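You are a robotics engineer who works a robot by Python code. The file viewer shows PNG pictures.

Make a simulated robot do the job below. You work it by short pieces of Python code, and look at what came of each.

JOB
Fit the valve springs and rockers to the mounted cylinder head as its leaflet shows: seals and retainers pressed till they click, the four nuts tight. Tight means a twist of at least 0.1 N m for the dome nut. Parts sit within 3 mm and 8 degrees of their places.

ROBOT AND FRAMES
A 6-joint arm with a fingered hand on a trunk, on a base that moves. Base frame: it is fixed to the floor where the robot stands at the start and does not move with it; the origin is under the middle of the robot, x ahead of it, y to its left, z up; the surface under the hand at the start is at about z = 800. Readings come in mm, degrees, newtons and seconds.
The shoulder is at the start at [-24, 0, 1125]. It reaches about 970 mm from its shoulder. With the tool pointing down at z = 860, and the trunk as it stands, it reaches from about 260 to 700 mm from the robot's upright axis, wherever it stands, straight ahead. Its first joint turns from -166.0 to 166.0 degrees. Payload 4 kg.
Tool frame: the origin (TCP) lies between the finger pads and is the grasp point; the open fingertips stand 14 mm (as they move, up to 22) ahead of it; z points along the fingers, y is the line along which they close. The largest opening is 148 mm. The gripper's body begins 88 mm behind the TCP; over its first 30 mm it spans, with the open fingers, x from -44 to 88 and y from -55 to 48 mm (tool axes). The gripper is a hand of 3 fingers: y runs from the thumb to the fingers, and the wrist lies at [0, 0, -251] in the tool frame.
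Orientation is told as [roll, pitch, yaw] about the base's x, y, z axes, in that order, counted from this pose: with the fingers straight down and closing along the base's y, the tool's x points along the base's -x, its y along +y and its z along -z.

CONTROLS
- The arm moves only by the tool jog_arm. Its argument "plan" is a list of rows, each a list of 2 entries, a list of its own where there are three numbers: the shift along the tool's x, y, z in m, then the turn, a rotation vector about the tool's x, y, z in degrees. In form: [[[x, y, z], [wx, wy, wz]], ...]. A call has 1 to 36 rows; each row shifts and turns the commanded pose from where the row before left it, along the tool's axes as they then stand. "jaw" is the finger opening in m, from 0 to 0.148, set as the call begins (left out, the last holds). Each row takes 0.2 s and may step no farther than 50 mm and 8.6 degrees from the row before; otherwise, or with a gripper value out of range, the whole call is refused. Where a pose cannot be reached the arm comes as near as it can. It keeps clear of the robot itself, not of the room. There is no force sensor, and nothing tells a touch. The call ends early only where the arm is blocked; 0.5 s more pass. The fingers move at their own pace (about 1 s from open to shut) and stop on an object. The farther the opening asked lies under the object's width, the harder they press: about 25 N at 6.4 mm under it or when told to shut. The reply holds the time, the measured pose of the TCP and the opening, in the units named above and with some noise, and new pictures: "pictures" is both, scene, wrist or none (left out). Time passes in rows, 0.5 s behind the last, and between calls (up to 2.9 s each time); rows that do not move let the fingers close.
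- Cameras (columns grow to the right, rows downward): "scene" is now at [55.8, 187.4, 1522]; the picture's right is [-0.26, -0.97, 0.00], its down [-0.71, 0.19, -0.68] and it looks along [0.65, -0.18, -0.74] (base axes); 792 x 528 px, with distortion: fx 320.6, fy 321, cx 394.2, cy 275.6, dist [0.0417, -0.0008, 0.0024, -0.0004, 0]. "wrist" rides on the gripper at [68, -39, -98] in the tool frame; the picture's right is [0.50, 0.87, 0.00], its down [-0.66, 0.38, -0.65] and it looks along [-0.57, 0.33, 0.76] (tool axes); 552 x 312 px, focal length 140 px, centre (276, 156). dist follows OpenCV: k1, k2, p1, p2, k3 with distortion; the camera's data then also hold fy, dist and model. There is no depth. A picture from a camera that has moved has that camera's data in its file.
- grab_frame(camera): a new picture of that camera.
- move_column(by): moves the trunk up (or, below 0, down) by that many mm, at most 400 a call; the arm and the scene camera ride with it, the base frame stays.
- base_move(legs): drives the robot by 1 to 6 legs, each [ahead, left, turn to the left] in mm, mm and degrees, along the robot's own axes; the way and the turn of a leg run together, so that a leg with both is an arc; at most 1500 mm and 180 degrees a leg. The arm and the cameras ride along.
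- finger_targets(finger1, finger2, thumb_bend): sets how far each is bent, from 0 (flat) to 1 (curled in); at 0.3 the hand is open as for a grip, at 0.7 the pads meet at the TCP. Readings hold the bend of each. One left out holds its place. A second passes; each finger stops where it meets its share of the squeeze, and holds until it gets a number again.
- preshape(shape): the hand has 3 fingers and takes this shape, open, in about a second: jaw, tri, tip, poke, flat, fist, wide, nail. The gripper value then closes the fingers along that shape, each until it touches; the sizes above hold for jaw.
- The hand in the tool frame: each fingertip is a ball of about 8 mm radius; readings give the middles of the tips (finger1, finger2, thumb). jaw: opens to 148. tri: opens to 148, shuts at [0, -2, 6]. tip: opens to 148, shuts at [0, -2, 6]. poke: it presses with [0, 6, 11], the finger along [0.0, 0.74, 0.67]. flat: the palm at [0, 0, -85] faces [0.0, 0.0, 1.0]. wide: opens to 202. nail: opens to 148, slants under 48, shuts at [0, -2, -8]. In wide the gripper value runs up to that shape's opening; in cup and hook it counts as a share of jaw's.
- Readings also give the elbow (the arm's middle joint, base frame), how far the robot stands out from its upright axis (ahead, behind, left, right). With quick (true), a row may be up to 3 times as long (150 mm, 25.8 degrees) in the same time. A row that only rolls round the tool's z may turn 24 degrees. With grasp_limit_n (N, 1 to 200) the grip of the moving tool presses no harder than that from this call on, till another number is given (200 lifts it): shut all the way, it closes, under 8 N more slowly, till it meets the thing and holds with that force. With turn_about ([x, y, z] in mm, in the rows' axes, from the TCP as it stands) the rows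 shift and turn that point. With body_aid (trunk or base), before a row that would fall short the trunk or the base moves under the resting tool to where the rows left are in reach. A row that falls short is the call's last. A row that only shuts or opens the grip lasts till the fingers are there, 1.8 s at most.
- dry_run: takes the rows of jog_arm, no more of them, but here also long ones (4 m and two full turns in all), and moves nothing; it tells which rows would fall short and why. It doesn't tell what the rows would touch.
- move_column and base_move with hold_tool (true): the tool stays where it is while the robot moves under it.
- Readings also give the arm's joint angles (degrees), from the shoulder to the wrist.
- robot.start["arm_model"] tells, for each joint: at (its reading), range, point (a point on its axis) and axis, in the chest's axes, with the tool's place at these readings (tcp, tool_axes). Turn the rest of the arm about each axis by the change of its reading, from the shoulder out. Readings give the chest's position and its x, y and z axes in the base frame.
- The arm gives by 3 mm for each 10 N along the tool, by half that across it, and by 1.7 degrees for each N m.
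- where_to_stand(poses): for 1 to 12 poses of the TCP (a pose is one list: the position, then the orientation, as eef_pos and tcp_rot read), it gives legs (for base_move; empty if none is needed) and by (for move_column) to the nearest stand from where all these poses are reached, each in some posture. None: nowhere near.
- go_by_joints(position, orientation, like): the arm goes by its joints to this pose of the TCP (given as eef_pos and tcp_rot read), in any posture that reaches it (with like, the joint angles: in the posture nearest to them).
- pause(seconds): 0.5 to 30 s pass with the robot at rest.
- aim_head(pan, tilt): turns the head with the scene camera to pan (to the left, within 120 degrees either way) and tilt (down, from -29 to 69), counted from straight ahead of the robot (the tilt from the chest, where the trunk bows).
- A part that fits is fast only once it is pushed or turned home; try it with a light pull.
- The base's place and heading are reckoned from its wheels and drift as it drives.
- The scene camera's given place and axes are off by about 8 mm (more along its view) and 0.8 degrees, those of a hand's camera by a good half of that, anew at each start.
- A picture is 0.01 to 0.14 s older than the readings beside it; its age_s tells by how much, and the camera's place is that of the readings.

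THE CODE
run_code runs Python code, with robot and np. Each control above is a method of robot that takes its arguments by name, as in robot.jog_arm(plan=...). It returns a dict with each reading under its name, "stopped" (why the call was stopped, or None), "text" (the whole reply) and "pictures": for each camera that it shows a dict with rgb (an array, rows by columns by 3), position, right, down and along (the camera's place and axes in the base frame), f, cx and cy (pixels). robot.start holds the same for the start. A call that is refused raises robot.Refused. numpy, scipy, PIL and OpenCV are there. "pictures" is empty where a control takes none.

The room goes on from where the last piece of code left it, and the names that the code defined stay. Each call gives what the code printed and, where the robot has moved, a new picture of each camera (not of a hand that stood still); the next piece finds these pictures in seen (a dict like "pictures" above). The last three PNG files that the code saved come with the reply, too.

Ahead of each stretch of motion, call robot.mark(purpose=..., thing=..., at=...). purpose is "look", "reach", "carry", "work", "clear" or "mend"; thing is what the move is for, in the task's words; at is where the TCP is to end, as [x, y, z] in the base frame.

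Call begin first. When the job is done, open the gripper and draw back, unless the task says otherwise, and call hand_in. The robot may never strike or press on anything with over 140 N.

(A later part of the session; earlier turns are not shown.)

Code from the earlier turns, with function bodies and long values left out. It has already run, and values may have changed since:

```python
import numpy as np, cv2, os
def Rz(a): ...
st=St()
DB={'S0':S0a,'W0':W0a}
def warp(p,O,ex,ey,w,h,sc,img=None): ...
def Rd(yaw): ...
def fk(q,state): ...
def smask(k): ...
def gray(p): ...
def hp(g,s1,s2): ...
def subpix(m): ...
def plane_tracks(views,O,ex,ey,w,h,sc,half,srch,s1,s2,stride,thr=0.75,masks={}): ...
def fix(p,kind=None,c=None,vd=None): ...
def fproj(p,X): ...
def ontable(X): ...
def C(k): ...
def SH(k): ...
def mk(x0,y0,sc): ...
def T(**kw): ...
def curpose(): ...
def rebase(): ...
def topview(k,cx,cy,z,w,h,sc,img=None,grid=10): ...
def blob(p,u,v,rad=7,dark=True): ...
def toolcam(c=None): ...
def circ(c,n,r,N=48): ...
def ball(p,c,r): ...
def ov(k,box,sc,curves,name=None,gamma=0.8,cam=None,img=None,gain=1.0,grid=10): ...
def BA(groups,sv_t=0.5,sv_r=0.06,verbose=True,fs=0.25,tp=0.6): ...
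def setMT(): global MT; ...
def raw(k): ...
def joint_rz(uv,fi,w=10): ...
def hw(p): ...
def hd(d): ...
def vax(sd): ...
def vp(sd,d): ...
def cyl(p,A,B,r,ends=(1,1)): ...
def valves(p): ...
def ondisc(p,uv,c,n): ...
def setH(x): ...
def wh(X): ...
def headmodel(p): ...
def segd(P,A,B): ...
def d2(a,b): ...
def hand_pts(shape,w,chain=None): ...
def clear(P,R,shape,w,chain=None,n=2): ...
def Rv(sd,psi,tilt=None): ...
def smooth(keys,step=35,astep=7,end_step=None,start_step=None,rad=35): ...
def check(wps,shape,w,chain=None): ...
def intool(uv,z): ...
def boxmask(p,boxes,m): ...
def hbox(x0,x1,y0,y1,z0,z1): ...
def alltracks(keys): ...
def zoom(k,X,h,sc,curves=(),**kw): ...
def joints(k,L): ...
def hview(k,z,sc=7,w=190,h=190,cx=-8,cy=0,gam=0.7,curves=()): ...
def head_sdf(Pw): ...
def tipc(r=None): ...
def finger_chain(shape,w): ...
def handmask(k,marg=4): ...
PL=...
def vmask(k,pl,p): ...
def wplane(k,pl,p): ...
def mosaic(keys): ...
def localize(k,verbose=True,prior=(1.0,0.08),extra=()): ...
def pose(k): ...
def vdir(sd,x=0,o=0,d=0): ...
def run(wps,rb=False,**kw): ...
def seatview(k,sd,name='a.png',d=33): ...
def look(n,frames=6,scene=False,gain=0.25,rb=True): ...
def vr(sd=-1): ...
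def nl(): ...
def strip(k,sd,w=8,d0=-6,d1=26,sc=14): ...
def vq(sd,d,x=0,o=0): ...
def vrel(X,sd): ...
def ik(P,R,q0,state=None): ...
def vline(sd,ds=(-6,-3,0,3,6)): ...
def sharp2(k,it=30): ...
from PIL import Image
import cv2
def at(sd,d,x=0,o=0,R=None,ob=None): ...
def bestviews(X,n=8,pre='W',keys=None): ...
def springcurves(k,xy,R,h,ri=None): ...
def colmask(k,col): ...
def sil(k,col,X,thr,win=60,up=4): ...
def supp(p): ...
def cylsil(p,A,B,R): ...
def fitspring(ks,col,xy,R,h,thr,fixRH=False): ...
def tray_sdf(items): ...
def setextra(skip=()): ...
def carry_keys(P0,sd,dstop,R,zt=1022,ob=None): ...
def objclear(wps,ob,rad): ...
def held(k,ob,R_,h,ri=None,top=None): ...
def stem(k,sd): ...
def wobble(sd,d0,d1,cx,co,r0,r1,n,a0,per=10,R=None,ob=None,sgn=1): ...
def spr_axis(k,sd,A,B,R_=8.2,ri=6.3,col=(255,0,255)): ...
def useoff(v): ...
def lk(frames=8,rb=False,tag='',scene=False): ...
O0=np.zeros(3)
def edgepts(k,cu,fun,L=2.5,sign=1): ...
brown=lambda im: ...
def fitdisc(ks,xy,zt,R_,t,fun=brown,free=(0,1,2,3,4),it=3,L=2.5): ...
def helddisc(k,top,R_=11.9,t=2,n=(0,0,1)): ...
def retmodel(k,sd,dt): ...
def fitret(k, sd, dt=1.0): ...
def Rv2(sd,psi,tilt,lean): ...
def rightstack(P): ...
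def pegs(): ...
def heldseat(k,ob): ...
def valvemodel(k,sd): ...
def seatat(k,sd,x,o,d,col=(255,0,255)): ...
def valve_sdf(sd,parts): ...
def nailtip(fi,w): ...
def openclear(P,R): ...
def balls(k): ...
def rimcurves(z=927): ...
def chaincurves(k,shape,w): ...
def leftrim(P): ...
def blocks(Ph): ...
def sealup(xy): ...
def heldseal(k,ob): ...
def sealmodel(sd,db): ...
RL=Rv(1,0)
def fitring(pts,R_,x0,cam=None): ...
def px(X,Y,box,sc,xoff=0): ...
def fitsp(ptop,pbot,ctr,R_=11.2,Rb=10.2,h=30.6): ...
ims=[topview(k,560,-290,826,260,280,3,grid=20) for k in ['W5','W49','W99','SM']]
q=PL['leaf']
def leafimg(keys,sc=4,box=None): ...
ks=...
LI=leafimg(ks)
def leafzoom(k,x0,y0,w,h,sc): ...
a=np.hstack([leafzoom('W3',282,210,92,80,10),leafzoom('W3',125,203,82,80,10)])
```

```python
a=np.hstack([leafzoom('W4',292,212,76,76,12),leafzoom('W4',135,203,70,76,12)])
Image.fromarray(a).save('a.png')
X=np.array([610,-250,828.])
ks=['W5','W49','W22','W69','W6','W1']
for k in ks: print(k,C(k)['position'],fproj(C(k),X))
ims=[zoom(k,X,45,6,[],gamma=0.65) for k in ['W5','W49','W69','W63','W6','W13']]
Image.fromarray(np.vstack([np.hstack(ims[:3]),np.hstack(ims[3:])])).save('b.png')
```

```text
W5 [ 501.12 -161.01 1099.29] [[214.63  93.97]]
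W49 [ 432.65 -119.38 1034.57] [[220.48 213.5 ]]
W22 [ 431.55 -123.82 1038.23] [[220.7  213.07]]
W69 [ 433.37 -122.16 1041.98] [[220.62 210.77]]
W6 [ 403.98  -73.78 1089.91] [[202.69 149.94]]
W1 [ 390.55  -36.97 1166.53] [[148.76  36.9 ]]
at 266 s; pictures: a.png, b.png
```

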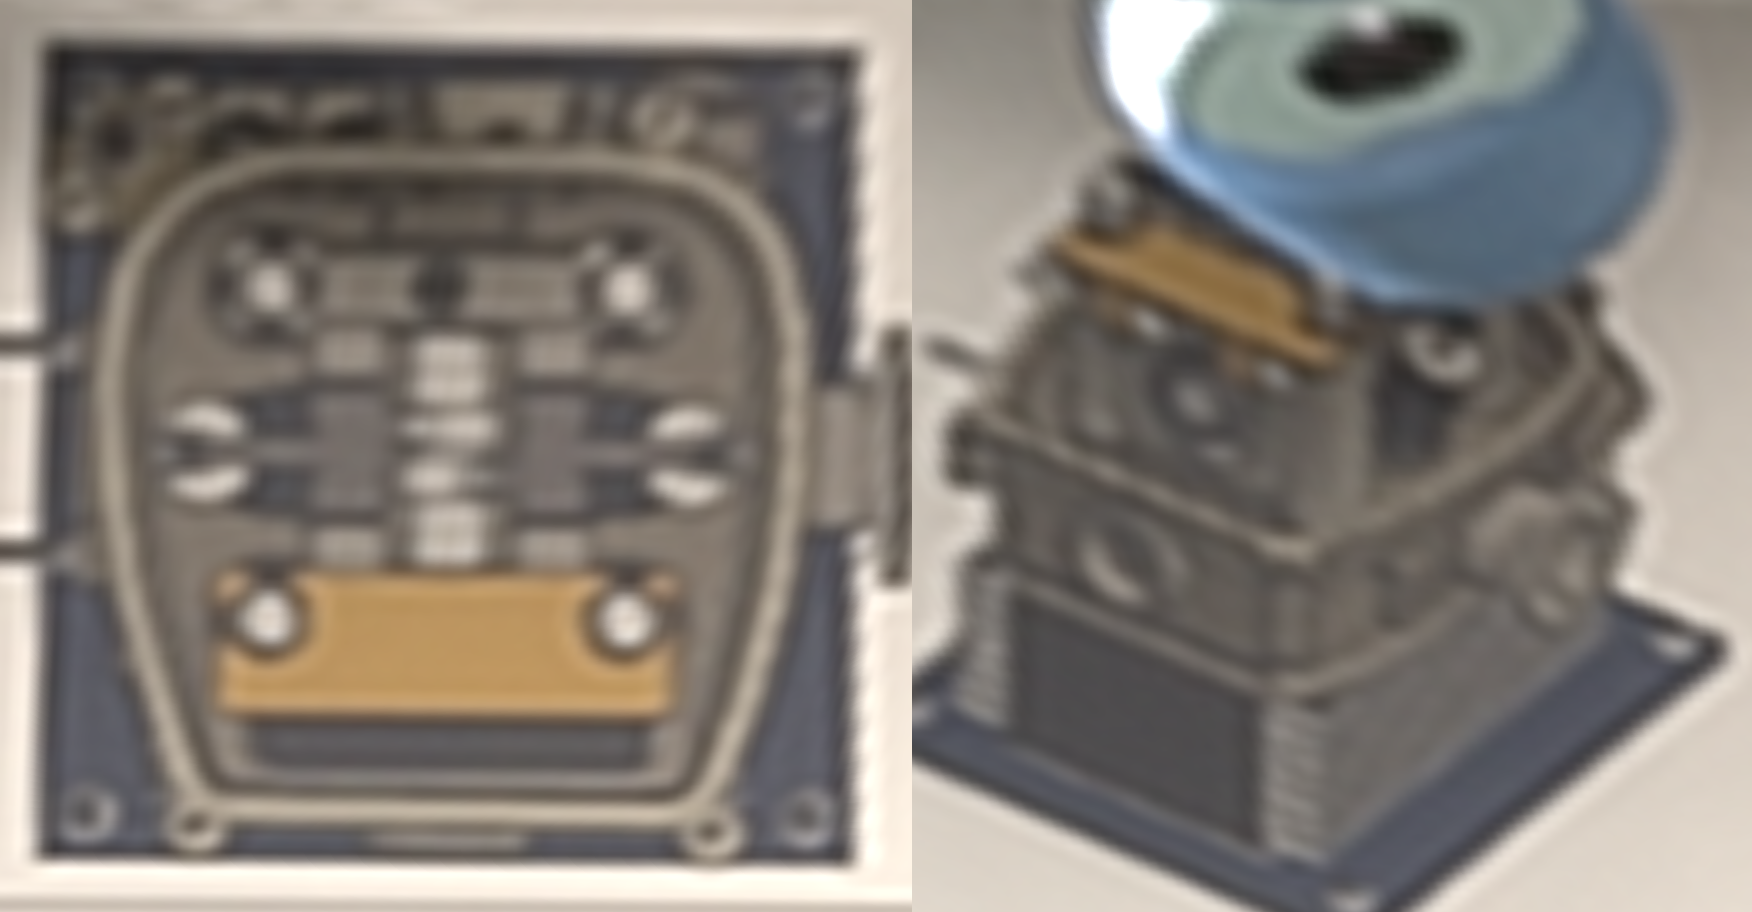

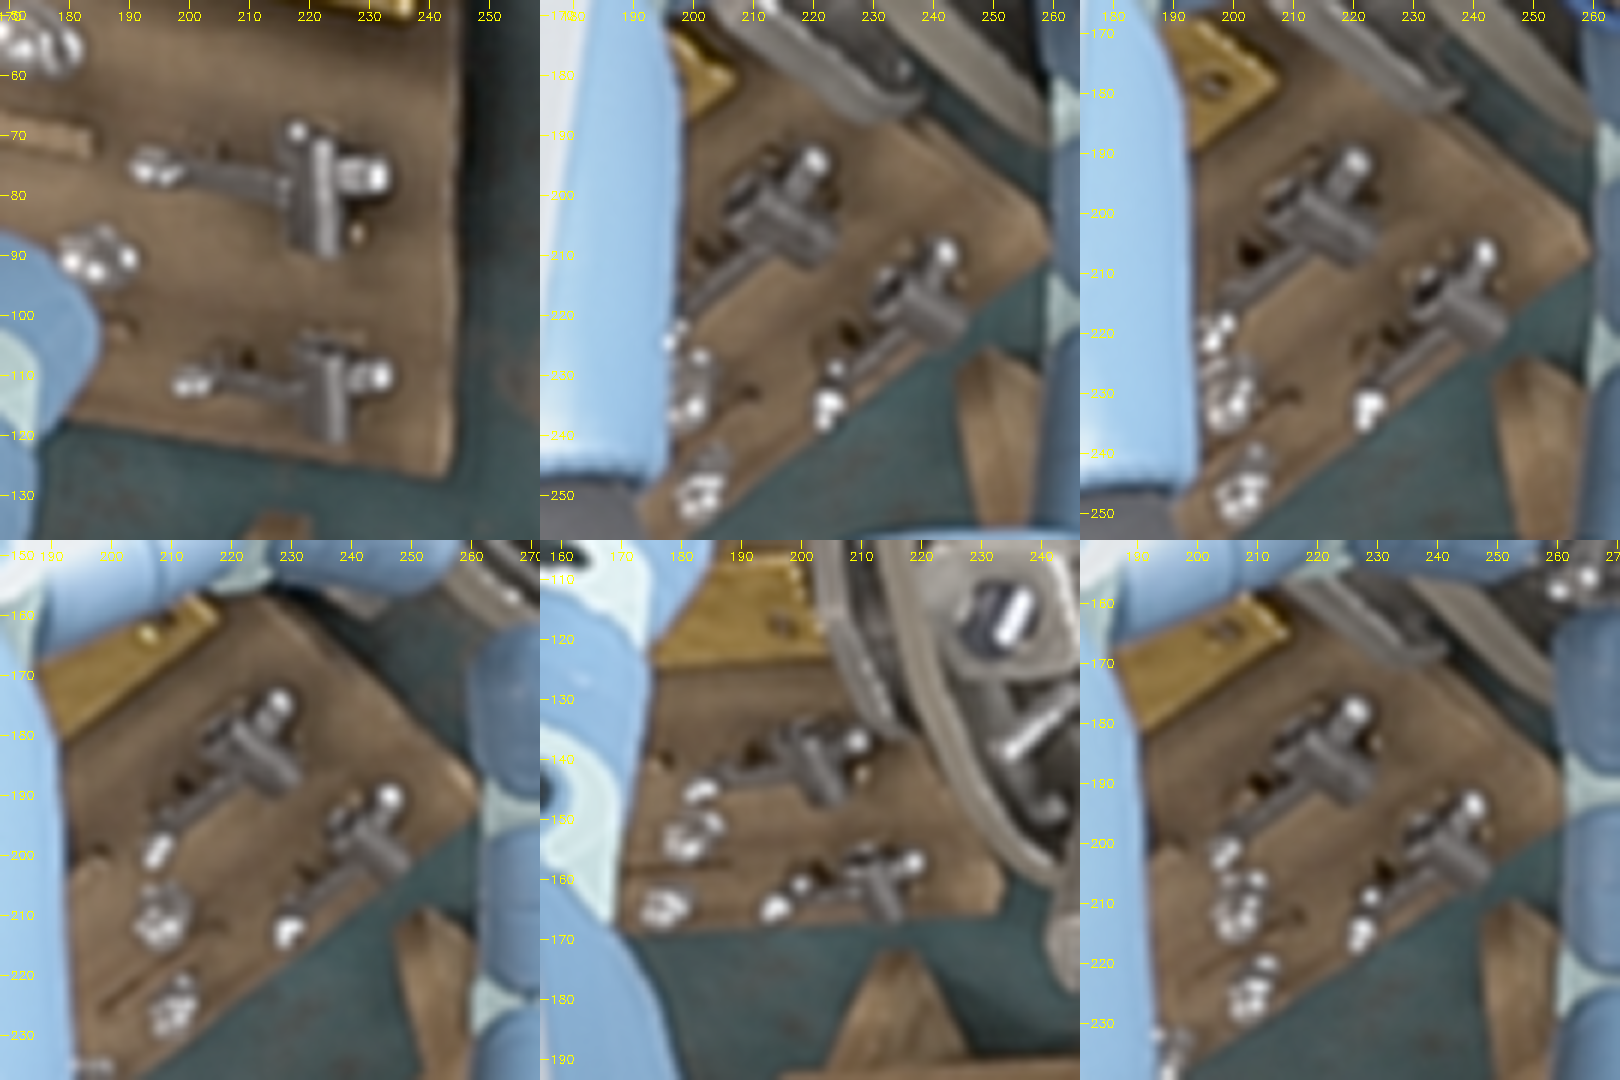

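```python
def zp(k,X,Y,xo,yo,Xc=np.array([610,-250,828.]),h=45,sc=6):
    u,v=fproj(C(k),Xc)[0]; u=int(u); v=int(v); return ((X-xo)/sc+u-h-.5,(Y-yo)/sc+v-h-.5)
# hub top centre, pad, adjuster top for rocker A (near) and B (far)
print('A pad',T(W5=zp('W5',375,176,0,0),W49=zp('W49',815,160,540,0),W63=zp('W63',280,703,0,540),W6=zp('W6',858,741,540,540)))
print('B pad',T(W5=zp('W5',378,376,0,0),W49=zp('W49',945,252,540,0),W63=zp('W63',390,797,0,540),W6=zp('W6',915,862,540,540)))
print('A adj',T(W5=zp('W5',142,168,0,0),W63=zp('W63',157,857,0,540),W6=zp('W6',696,791,540,540),W13=zp('W13',1226,857,1080,540)))
print('B adj',T(W5=zp('W5',186,385,0,0),W49=zp('W49',826,418,540,0),W63=zp('W63',288,935,0,540),W6=zp('W6',772,910,540,540)))
print('A hub',T(W5=zp('W5',312,192,0,0),W49=zp('W49',783,220,540,0),W63=zp('W63',255,752,0,540),W6=zp('W6',810,765,540,540)))
print('B hub',T(W5=zp('W5',327,388,0,0),W49=zp('W49',919,302,540,0),W63=zp('W63',370,838,0,540),W6=zp('W6',875,882,540,540)))
print(robot.start['arm_model'])
print(st.last['text'])
```

```text
A pad (array([ 573.49, -221.76,  828.29]), array([ 0.  , -0.03, -0.04, -0.01,  0.03,  0.07,  0.05, -0.02]))
B pad (array([ 634.55, -218.41,  826.59]), array([ 0.03, -0.04,  0.02, -0.16,  0.08,  0.22, -0.1 , -0.03]))
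A adj (array([ 582.47, -277.  ,  846.97]), array([ 0.51,  0.52, -0.36, -0.36, -0.22,  0.22, -0.56,  0.09]))
B adj (array([ 640.83, -271.08,  849.18]), array([ 0.05, -0.17,  0.11, -0.36, -0.09,  0.31, -0.13,  0.31]))
A hub (array([ 579.54, -237.37,  835.47]), array([-0.09, -0.39,  0.08,  0.02, -0.27,  0.41,  0.71,  0.17]))
B hub (array([ 638.36, -232.54,  834.82]), array([ 0.11, -0.23,  0.12, -0.11, -0.27,  0.49,  0.3 ,  0.04]))
{'at': [-11.62, -6.85, 0.0, 115.26, -1.7, 64.15, -77.74], 'range': [[-164.0, 164.0], [-84.0, 118.0], [0.0, 0.0], [2.0, 147.0], [-164.0, 164.0], [-115.0, 115.0], [-172.0, 172.0]], 'point': [[30.0, 0.0, -167.5], [30.0, 0.0, 0.0], [16.9, -2.7, 111.5], [23.2, -1.4, 376.3], [137.8, 22.2, 377.4], [356.2, 67.1, 303.2], [365.5, 67.1, 233.8]], 'axis': [[0.0, 0.0, -1.0], [-0.2014, 0.9795, 0.0], [0.0, 0.0, 0.0], [-0.2014, 0.9795, 0.0], [0.9294, 0.1911, -0.3158], [-0.2105, 0.9772, -0.0282], [0.1325, 0.0, -0.9912]], 'slides': [False, False, False, False, False, False, False], 'tcp': [389.4, 67.1, 54.7], 'tool_axes': [[-0.9912, 0.0, -0.1325], [0.0, 1.0, 0.0], [0.1325, 0.0, -0.9912]]}
time_s: 265.5
eef_pos: [490.0, -14.7, 947.5]
tcp_rot: [-24.7, -0.3, 4.9]
grip_width: 19.2
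shape: nail
bend: [0.71, 0.72, 0.58]
fingertips: [[15.2, 7.9, -8.2], [-12.6, 6.9, -9.8], [-0.3, -18.1, -7.2]]
joint angles: [-10.3, 28.6, 0.0, 101.7, -34.9, 50.1, -60.0]
elbow: [223.1, 36.3, 1405.9]
joints allow a turn about the tool's z of: [230.0, -110.0]
trunk travel left (down, up): [-275.0, 42.0]
robot x, y, heading: [-0.5, 4.7, 0.1]
stands out: [550.0, 278.0, 352.0, 260.0]
chest position: [-54.4, -0.5, 1129.8]
chest axes: [[0.9912, 0.0001, -0.132], [-0.0001, 1.0, 0.0], [0.132, 0.0, 0.9912]]
head pan, tilt: [-15.1, 47.3]
at 266 s; pictures: none, as the robot has not moved
```

```python
stt=st.last
def qof(P,R,q7=None):
    q0=np.array([10,35,0,90,0,50,-80. if q7 is None else q7]); x=ik(np.array(P,float),R,q0,stt); q=np.zeros(7); q[[0,1,3,4,5,6]]=x; P_,R_=fk(q,stt); return q.round(0),round(float(np.linalg.norm(P_-P)),1)
for nm,P in dict(rA=(581,-260,842),rB=(640,-255,842),hR=hw([0,-45,965]),hL=hw([0,45,965]),nut=(650,-365,835),nut2=(648,-322,835),sh0=hw([-150,22.8,960]),sh1=hw([-150,-22.8,960])).items():
    for yaw,q7 in ((5,-80),(-85,10),(-175,100),(-265,170),(70,-150)):
        print(nm,yaw,*qof(P,Rd(yaw),q7))
```

```text
rA 5 [  23.   57.    0.   61.    4.   56. -120.] 0.0
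rA -85 [ 23.  57.   0.  61.   4.  56. -30.] 0.0
rA -175 [23. 57.  0. 61.  4. 56. 60.] 0.0
rA -265 [ 23.  57.   0.  61.   4.  56. 150.] 0.0
rA 70 [  23.   57.    0.   61.    4.   56. -185.] 0.0
rB 5 [  21.   70.    0.   33.    3.   70. -117.] 0.0
rB -85 [ 21.  70.   0.  33.   3.  70. -27.] 0.0
rB -175 [21. 70.  0. 33.  3. 70. 63.] 0.0
rB -265 [ 21.  70.   0.  33.   3.  70. 153.] 0.0
rB 70 [  21.   70.    0.   33.    3.   70. -182.] 0.0
hR 5 [  13.   27.    0.   96.    2.   49. -109.] 0.0
hR -85 [ 13.  27.   0.  96.   2.  49. -19.] 0.0
hR -175 [13. 27.  0. 96.  2. 49. 71.] 0.0
hR -265 [ 13.  27.   0.  96.   2.  49. 161.] 0.0
hR 70 [  13.   27.    0.   96.    2.   49. -174.] 0.0
hL 5 [  3.  25.   0. 100.   0.  47. -98.] 0.0
hL -85 [  3.  25.   0. 100.   0.  47.  -8.] 0.0
hL -175 [  3.  25.   0. 100.   0.  47.  82.] 0.0
hL -265 [  3.  25.   0. 100.   0.  47. 172.] 0.0
hL 70 [   3.   25.    0.  100.    0.   47. -163.] 0.0
nut 5 [  28.   81.    0.   12.    4.   77. -124.] 25.9
nut -85 [ 28.  81.   0.  12.   4.  77. -34.] 25.9
nut -175 [28. 81.  0. 12.  4. 77. 56.] 25.9
nut -265 [ 28.  81.   0.  12.   4.  77. 146.] 25.9
nut 70 [  28.   81.    0.   12.    4.   77. -189.] 25.9
nut2 5 [  26.   80.    0.   12.    3.   78. -121.] 13.3
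nut2 -85 [ 26.  80.   0.  12.   3.  78. -31.] 13.3
nut2 -175 [26. 80.  0. 12.  3. 78. 59.] 13.3
nut2 -265 [ 26.  80.   0.  12.   3.  78. 149.] 13.3
nut2 70 [  26.   80.    0.   12.    3.   78. -186.] 13.3
sh0 5 [   9.    9.    0.  129.    2.   35. -106.] 0.0
sh0 -85 [  9.   9.   0. 129.   2.  35. -16.] 0.0
sh0 -175 [  9.   9.   0. 129.   2.  35.  74.] 0.0
sh0 -265 [  9.   9.   0. 129.   2.  35. 164.] 0.0
sh0 70 [   9.    9.    0.  129.    2.   35. -171.] 0.0
sh1 5 [  16.   11.    0.  127.    4.   36. -114.] 0.0
sh1 -85 [ 16.  11.   0. 127.   4.  36. -24.] 0.0
sh1 -175 [ 16.  11.   0. 127.   4.  36.  66.] 0.0
sh1 -265 [ 16.  11.   0. 127.   4.  36. 156.] 0.0
sh1 70 [  16.   11.    0.  127.    4.   36. -179.] 0.0
at 266 s; pictures: none, as the robot has not moved
```

```python
robot.mark(purpose='clear',thing='spring retainer',at=[float(v) for v in vq(1,-20)])
r=run([at(1,4.5,-0.3,-0.3,RL,O0)]+[at(1,d,0,0,RL,O0) for d in (-2,-14)],jaw=0.028,grasp_limit_n=200)
robot.mark(purpose='reach',thing='rocker',at=[581,-258,840])
useoff([1.5,-2.5,1.5])
Rg=Rd(-87)
keys=[(vq(1,-55),None),(np.array([500,-40,1030.]),Rd(-20)),(np.array([555,-200,1010.]),None),(np.array([581,-258,940.]),Rg),(np.array([581,-258,885.]),Rg)]
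wps=smooth(keys,42,8,end_step=15,start_step=22); check(wps,'nail',28)
r=run(wps)
print(openclear(st.P,st.R))
```

```text
t 267.2 pos [489.4, -6.1, 962.8] rot [-24.7, -0.3, 4.9] w 27.1 stop None | err [ 2.28  1.48 -2.46] aerr [ 0.13 -0.29  0.08] | q [-11.3, 27.2, 0.0, 101.0, -33.9, 52.3, -60.6]
  tips [[18.7, 11.3, -7.3], [-18.0, 10.2, -8.4], [0.0, -21.4, -7.7]] [0.68, 0.68, 0.55]
rows 15 min clear (28.5, 'tower', 'f1l2') at row 0
t 270.6 pos [582.8, -256.4, 885.7] rot [0.0, 0.2, -86.9] w 27.1 stop None | err [1.8 1.6 0.7] aerr [0.2  0.01 0.1 ] | q [23.2, 52.9, 0.0, 60.7, 3.6, 59.6, -27.9]
  tips [[18.7, 11.3, -7.3], [-17.4, 11.6, -8.1], [0.0, -21.4, -7.7]] [0.68, 0.68, 0.55]
(55.9, 'tower', 'cam')
at 271 s; pictures: scene, wrist
```

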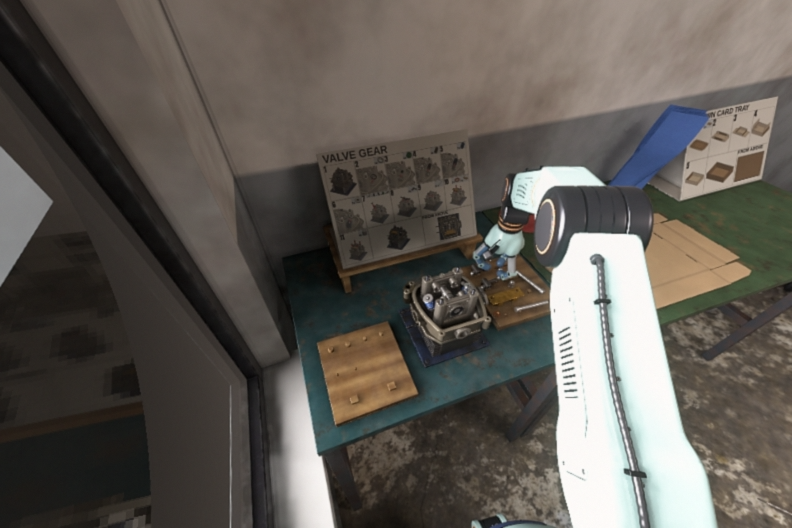

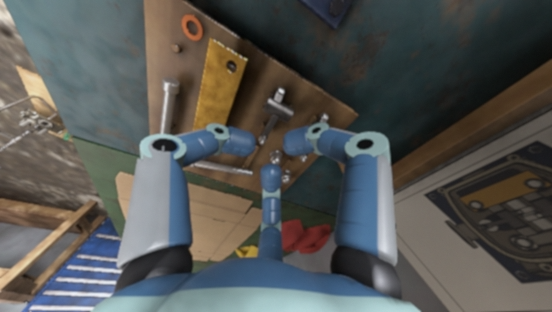

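```python
k0=lk(frames=10,tag='Rtray approach')
r=robot.preshape(shape='tip'); st.last=r; print(r['fingertips'])
k=lk(frames=12,tag='Rtray approach',scene=True)
Image.fromarray(ov(k,(130,0,380,215),6,[],gamma=0.65)).save('a.png')
Image.fromarray(ov(k0,(420,150,552,290),9,[],gamma=0.5,gain=1.5)).save('b.png')
```

```text
loc W144 [ 0.04 -0.09  0.09 -0.   -0.   -0.  ] n {'table': 4} med 0.07 sd [0.73 0.69 0.71]
  true [ 580.98 -254.72  887.02] true-cmd [-0.02  3.28  2.02] [0.21 0.2  0.11]
  raw offset [1.48 0.78 3.52] Rtray approach
[[70.0, 39.7, 6.2], [-70.0, 39.8, 6.1], [-0.2, -79.6, 6.8]]
  loc W145 [-0.14  0.23 -0.49  0.02  0.01  0.  ] n {'table': 6} med 0.17 sd [0.73 0.67 0.7 ]
  true [ 580.67 -254.39  887.01] true-cmd [-0.33  3.61  2.01] [0.2  0.13 0.16]
  raw offset [1.17 1.11 3.51] Rtray approach
at 272 s; pictures: scene, wrist, a.png, b.png
```

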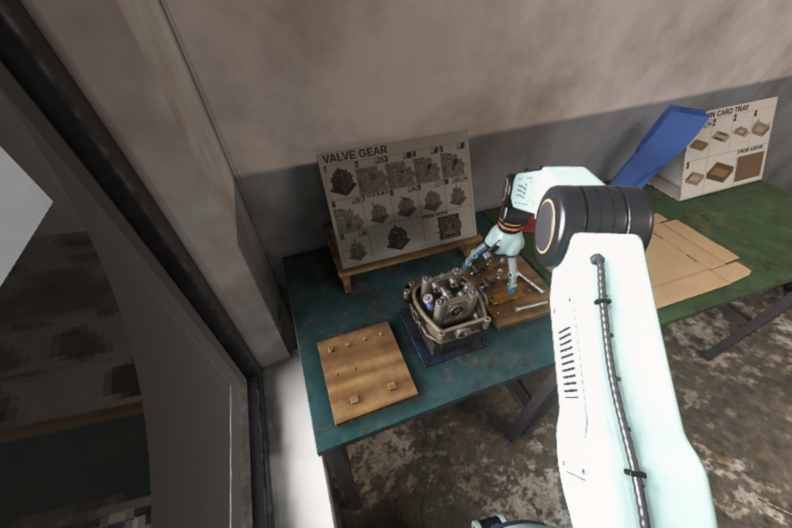

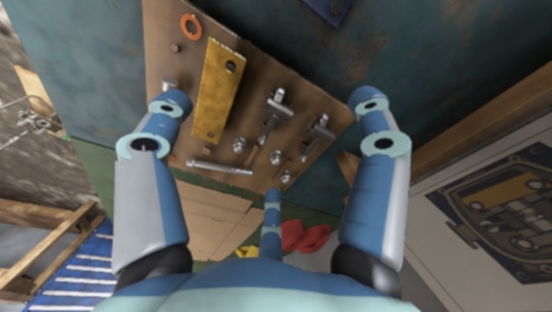

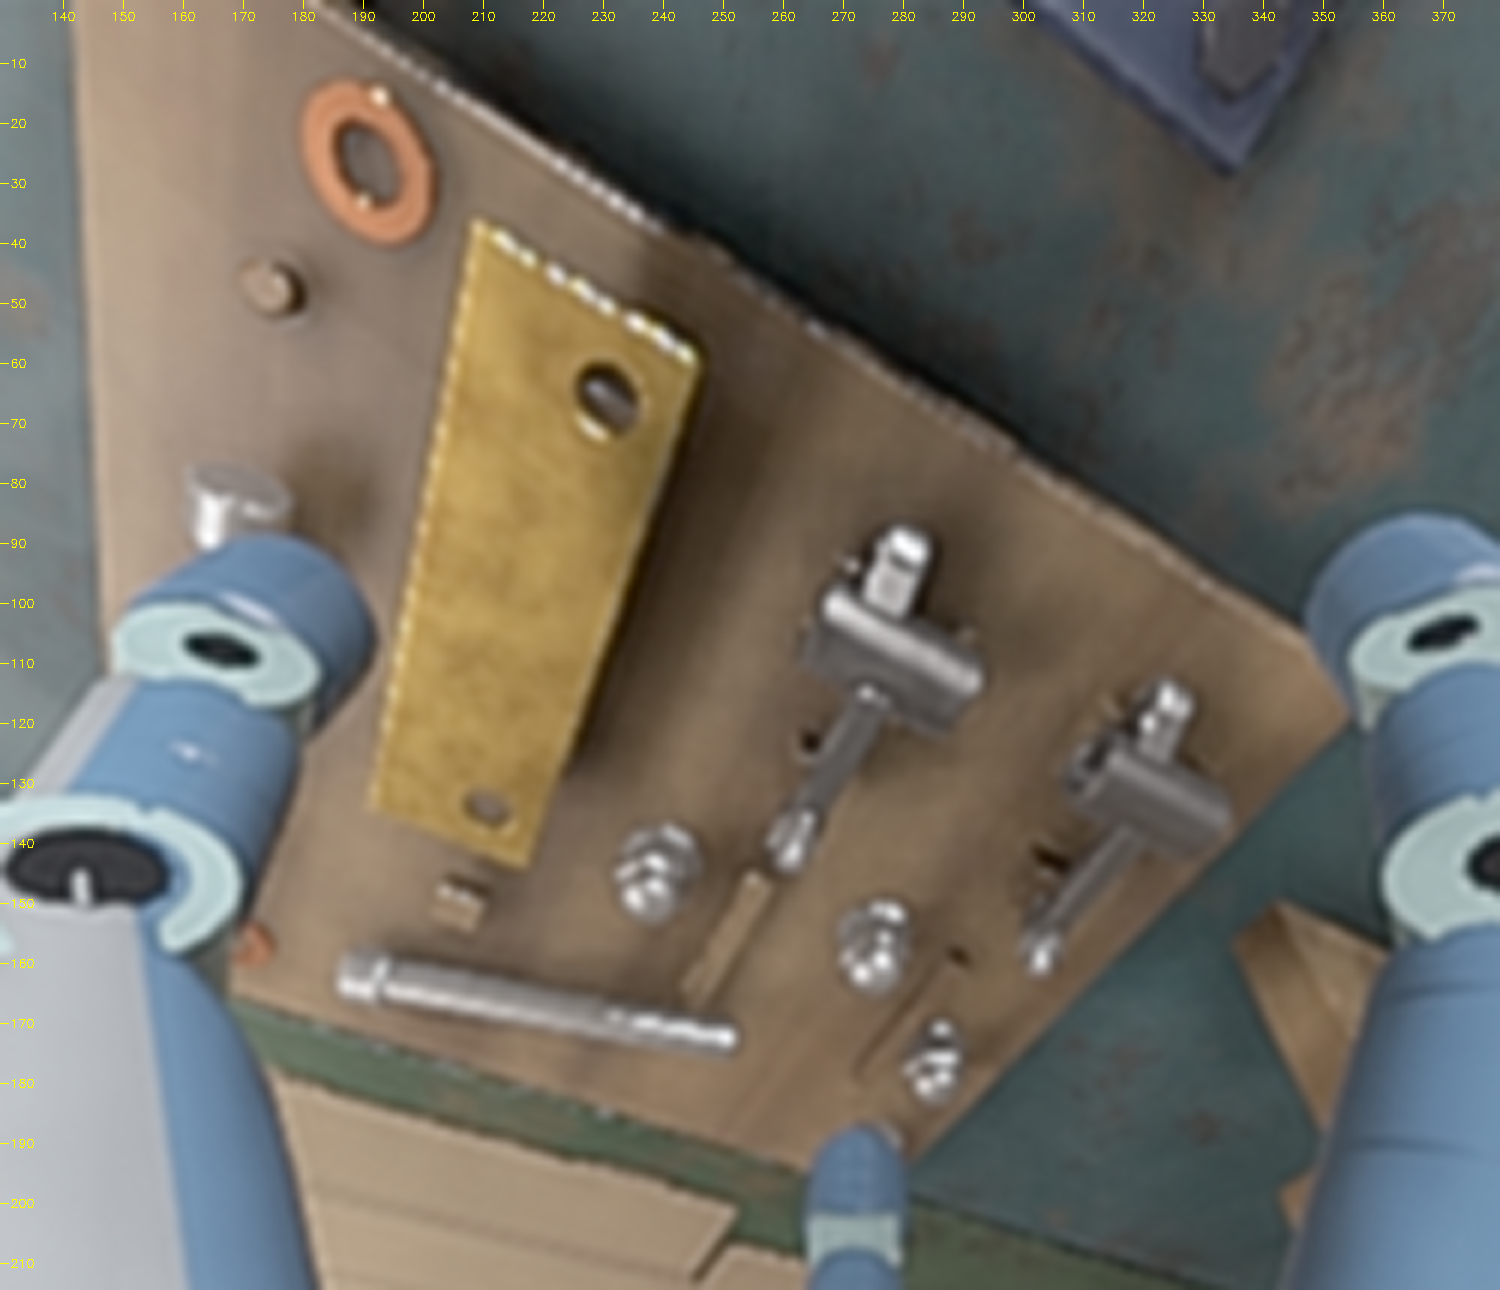

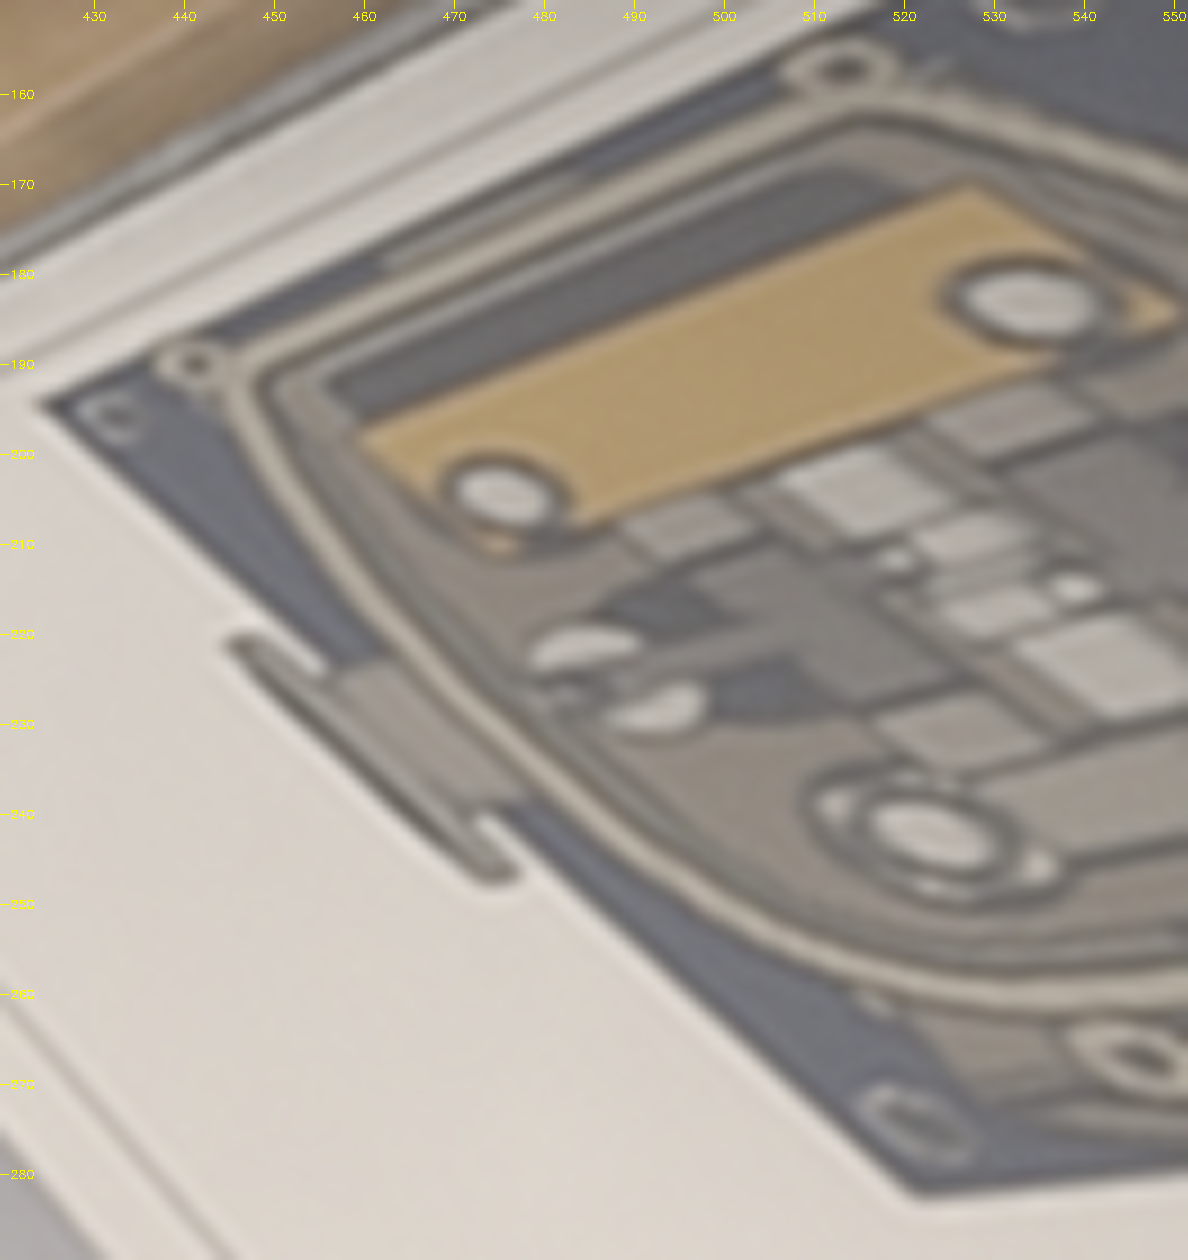

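```python
a=leafzoom('W145',300,225,62,56,20)
Image.fromarray(a).save('a.png')
Image.fromarray(topview('W145',565,-295,830,230,250,6,grid=10)).save('b.png')
```

```text
at 272 s; pictures: a.png, b.png
```

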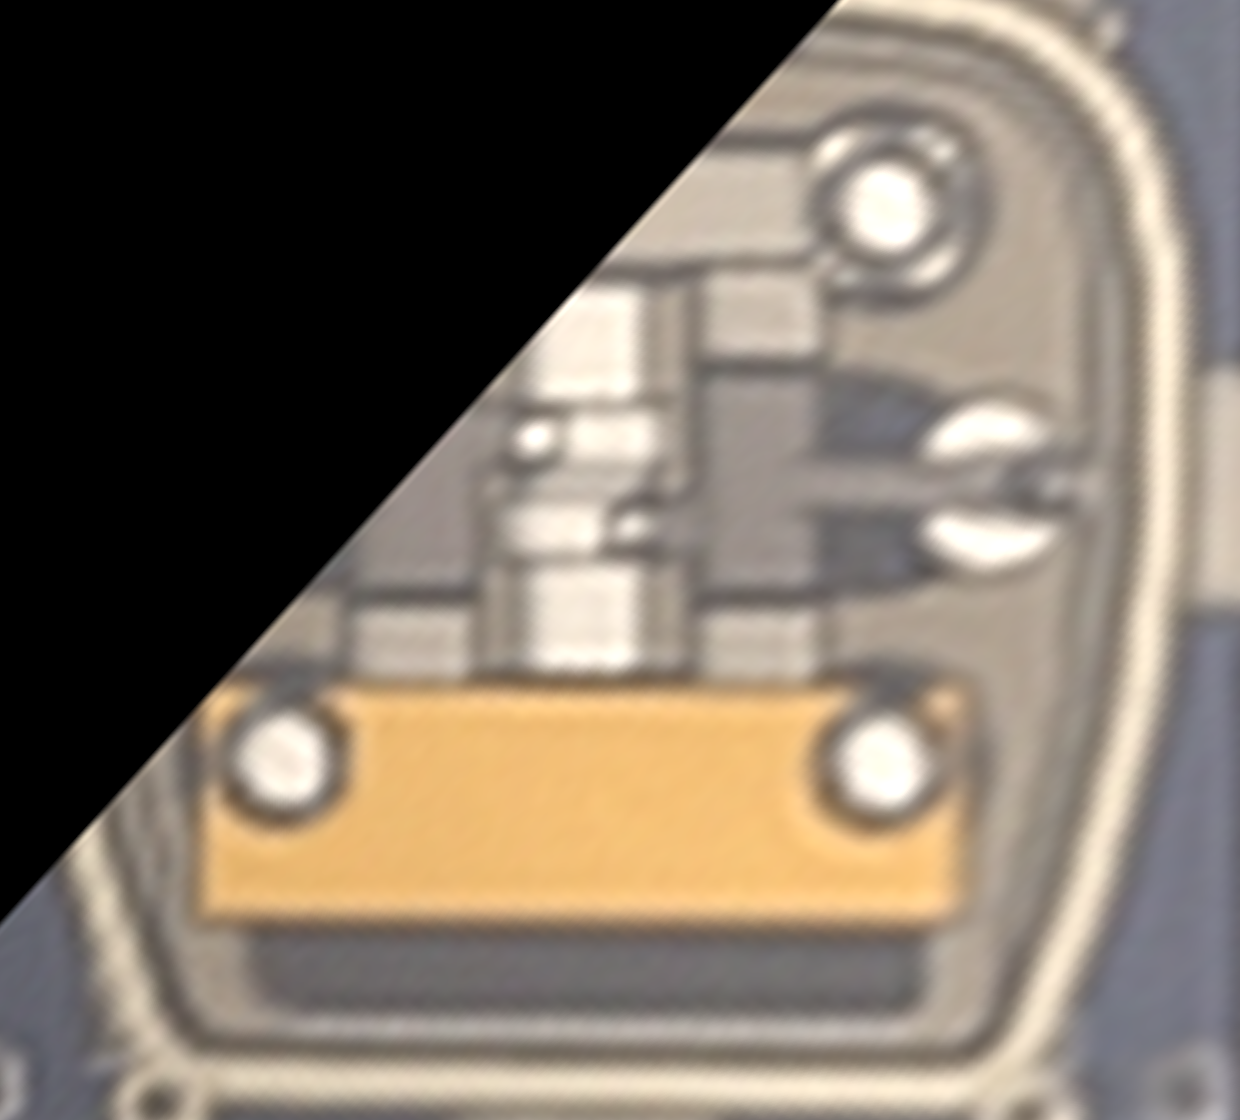

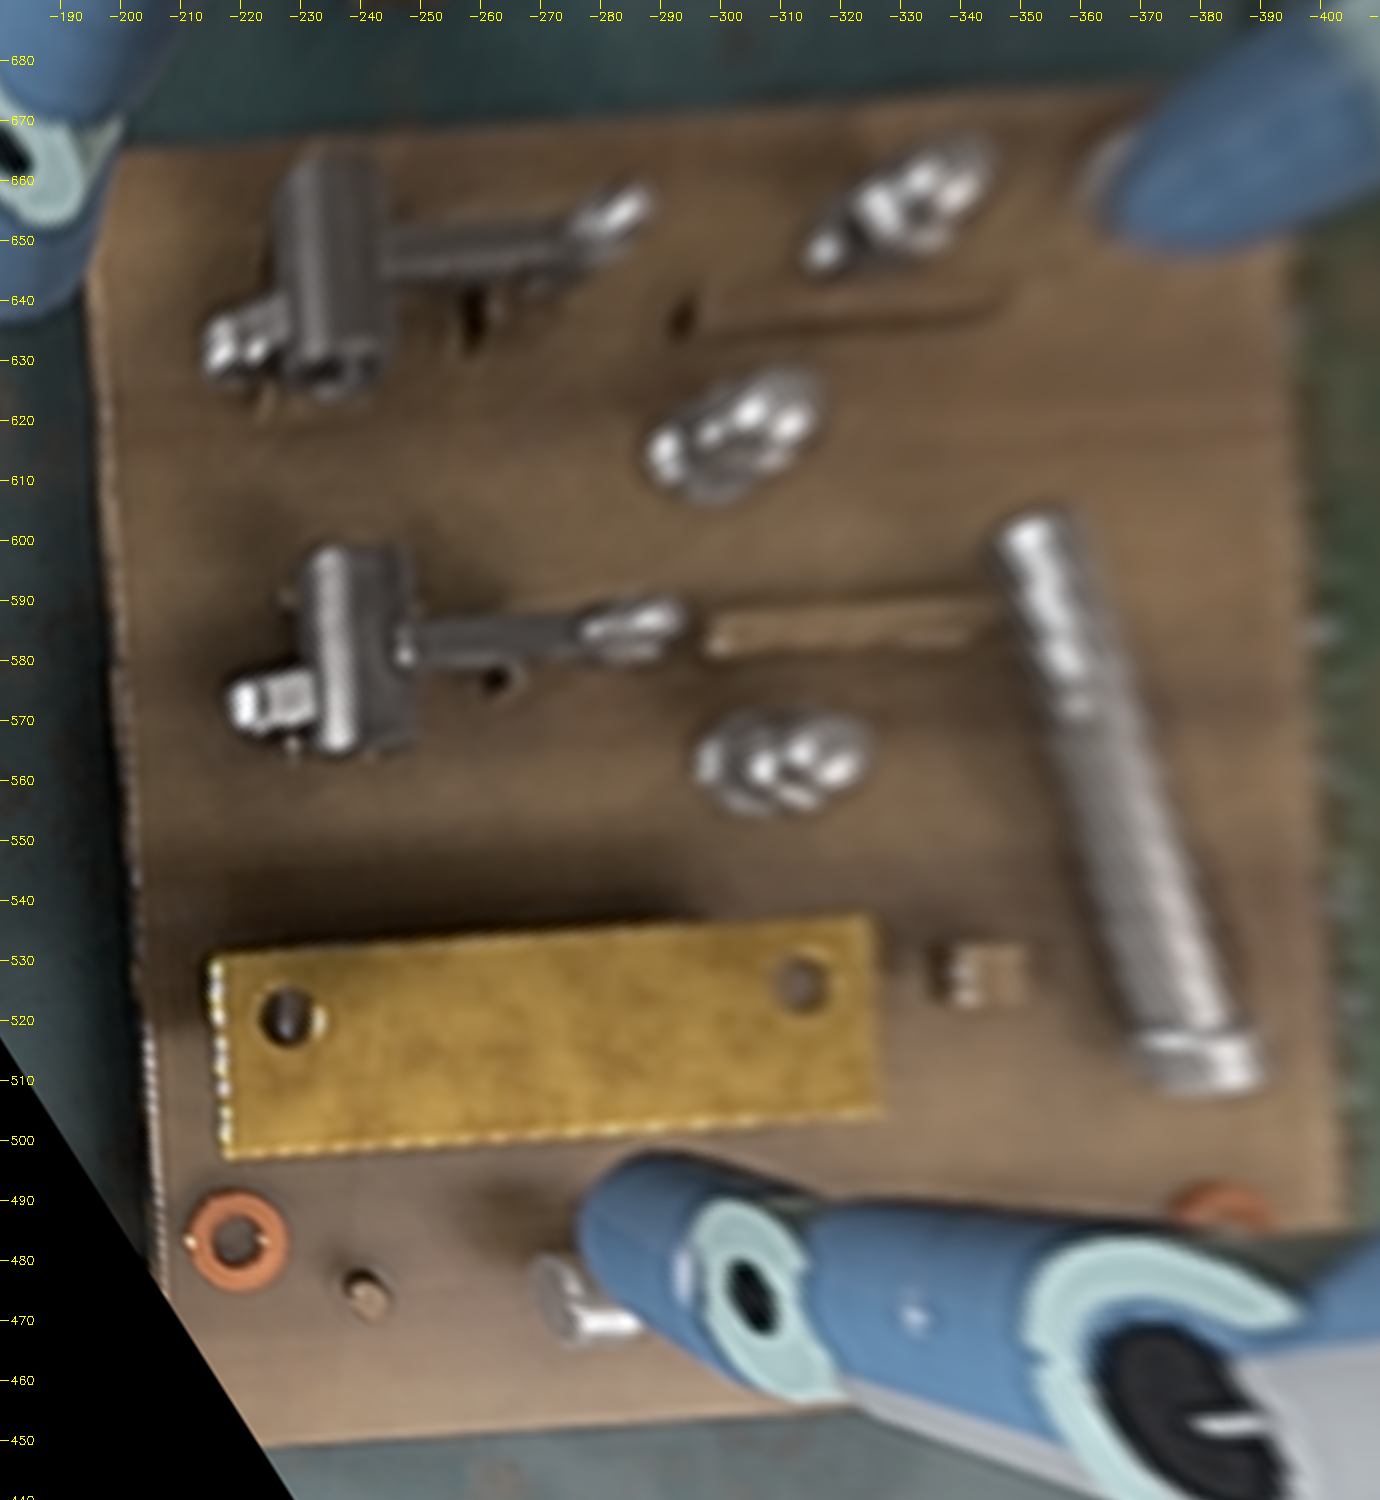

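```python
RK=dict(L=30.5,R=8.3,aw=3.4,a0=(7,4.5,-4.5),a1=(36,10,2),adj=((33.5,-2.5),(40.5,13.5)),pad=(-16,-6,-5))
def rk_curves(k,Pc,Rr,cam=None):
    """rocker frame: x hub axis, -y long arm, z up"""
    c=cam or C(k); W=lambda v:Pc+np.array(v,float)@Rr.T; g=RK; out=[]
    out+=list(cyl(c,W([-g['L']/2,0,0]),W([g['L']/2,0,0]),g['R']))
    out.append((circ(W([-g['L']/2,0,0]),Rr[:,0],5.1),(0,255,255)))
    (u0,t0,b0),(u1,t1,b1)=g['a0'],g['a1']
    for sx in (-1,1): out.append((W([[sx*g['aw'],-u0,t0],[sx*g['aw'],-u1,t1],[sx*g['aw'],-u1,b1],[sx*g['aw'],-u0,b0]]),(0,255,0)))
    (ua,za),(ub,zb)=g['adj']; out+=[(q_,(255,255,0)) for q_ in cyl(c,W([0,-ua,za]),W([0,-ub,zb]),2.7)]
    u,x,z=g['pad']; out.append((ball(c,W([x,-u,z]),4),(255,255,0)))
    return out
PA=np.array([580.3,-237.6,830.3]); RA=Rz(3.0)
def rkviews(P,R,ks,h=34,sc=8,plain=False):
    ims=[]
    for k in ks:
        X=P+R@[0,-12,3]; z=(X-C(k)['position'])@C(k)['along']; hh=int(np.clip(42*140/z*1.1,12,60))
        a=zoom(k,X,hh,8,[] if plain else rk_curves(k,P,R),gamma=0.6); ims.append(cv2.resize(a,(560,560),interpolation=cv2.INTER_AREA if a.shape[0]>560 else cv2.INTER_CUBIC))
    return np.hstack(ims)
ks=['W145','W5','W69']
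Image.fromarray(np.vstack([rkviews(PA,RA,ks),rkviews(PA,RA,ks,plain=True)])).save('a.png')
print(bestviews(PA,30))
```

```text
[(158, 'W144', 278, 107), (158, 'W145', 278, 107), (237, 'W99', 161, 77), (238, 'W87', 163, 79), (238, 'W88', 165, 79), (238, 'W89', 165, 79), (238, 'W90', 165, 80), (238, 'W98', 162, 77), (239, 'W97', 162, 77), (241, 'W112', 165, 79), (241, 'W5', 221, 78), (242, 'W111', 166, 79), (242, 'W86', 164, 76), (242, 'W95', 165, 76), (243, 'W93', 166, 76), (244, 'W49', 215, 202), (244, 'W50', 215, 202), (244, 'W94', 167, 78), (246, 'W22', 215, 201), (247, 'W65', 92, 228), (248, 'W62', 216, 200), (249, 'W21', 216, 200), (249, 'W23', 215, 200), (249, 'W61', 216, 200), (249, 'W69', 215, 199), (249, 'W96', 169, 77), (250, 'W19', 213, 199), (250, 'W20', 216, 199), (250, 'W60', 216, 199), (251, 'W92', 169, 76)]
at 272 s; pictures: a.png
```

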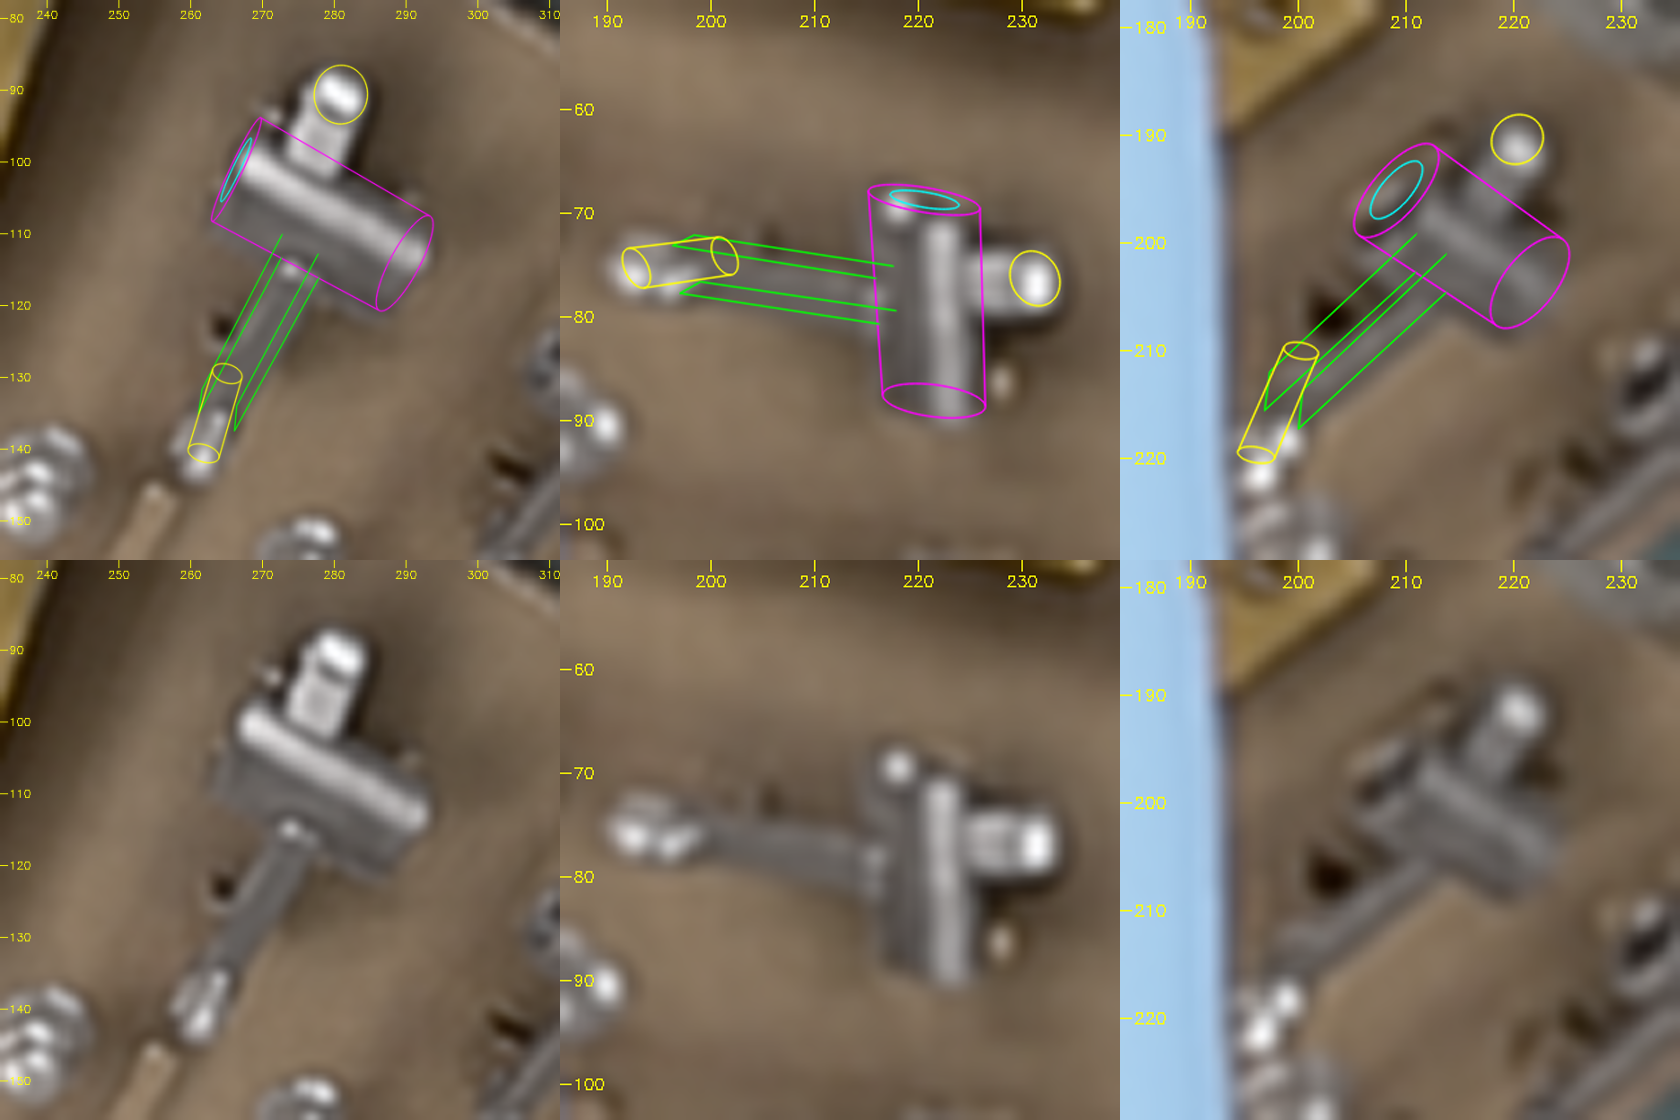

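```python
PB=np.array([639.2,-232.7,832.3]); PA=np.array([580.8,-237.8,832.3])
for P_ in (PA,PB):
    L=[]
    for z,k,u,v in bestviews(P_+[0,-20,5],300):
        d=C(k)['position']-P_; L.append((round(np.degrees(np.arctan2(d[2],np.hypot(*d[:2])))),k,z,u,v,round(np.degrees(np.arctan2(d[1],d[0])))))
    print(sorted(L)[:22])
ks=['W145','W63','SM']
Image.fromarray(np.vstack([rkviews(PB,Rz(2),ks),rkviews(PB,Rz(2),ks,plain=True)])).save('a.png')
Image.fromarray(leafzoom('W3',218,112,30,20,30)).save('b.png')
```

```text
[(14, 'W53', 293, 153, 247, 119), (14, 'W54', 292, 153, 247, 119), (14, 'W65', 241, 76, 232, 130), (18, 'W52', 318, 163, 231, 119), (18, 'W64', 264, 96, 214, 130), (36, 'W119', 250, 164, 73, 126), (37, 'W101', 256, 166, 69, 125), (37, 'W102', 253, 164, 71, 126), (37, 'W103', 253, 166, 73, 127), (37, 'W111', 236, 152, 71, 127), (37, 'W112', 234, 150, 72, 127), (37, 'W117', 261, 168, 71, 126), (37, 'W118', 254, 165, 72, 126), (37, 'W131', 251, 164, 73, 126), (37, 'W142', 258, 168, 70, 126), (37, 'W87', 230, 149, 71, 128), (37, 'W93', 236, 152, 68, 127), (37, 'W99', 230, 147, 69, 128), (38, 'W110', 262, 169, 70, 126), (38, 'W113', 261, 169, 71, 126), (38, 'W124', 267, 171, 70, 125), (38, 'W126', 267, 170, 68, 125)]
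[(12, 'W84', 202, 14, 230, 122), (13, 'W53', 326, 178, 254, 126), (13, 'W54', 325, 178, 254, 126), (13, 'W65', 279, 105, 244, 136), (15, 'W83', 218, 34, 216, 122), (17, 'W11', 256, 18, 194, 118), (17, 'W52', 350, 186, 239, 126), (17, 'W64', 303, 120, 227, 136), (18, 'W7', 266, 29, 186, 118), (21, 'W37', 234, 12, 168, 120), (33, 'W102', 286, 163, 99, 135), (33, 'W111', 269, 152, 102, 137), (33, 'W112', 267, 151, 102, 137), (33, 'W119', 283, 163, 102, 136), (33, 'W131', 284, 163, 101, 136), (34, 'W101', 289, 164, 98, 135), (34, 'W103', 286, 165, 101, 136), (34, 'W117', 294, 166, 99, 135), (34, 'W118', 287, 164, 101, 135), (34, 'W139', 293, 167, 99, 135), (34, 'W142', 291, 166, 99, 135), (34, 'W86', 268, 151, 100, 137)]
at 272 s; pictures: a.png, b.png
```

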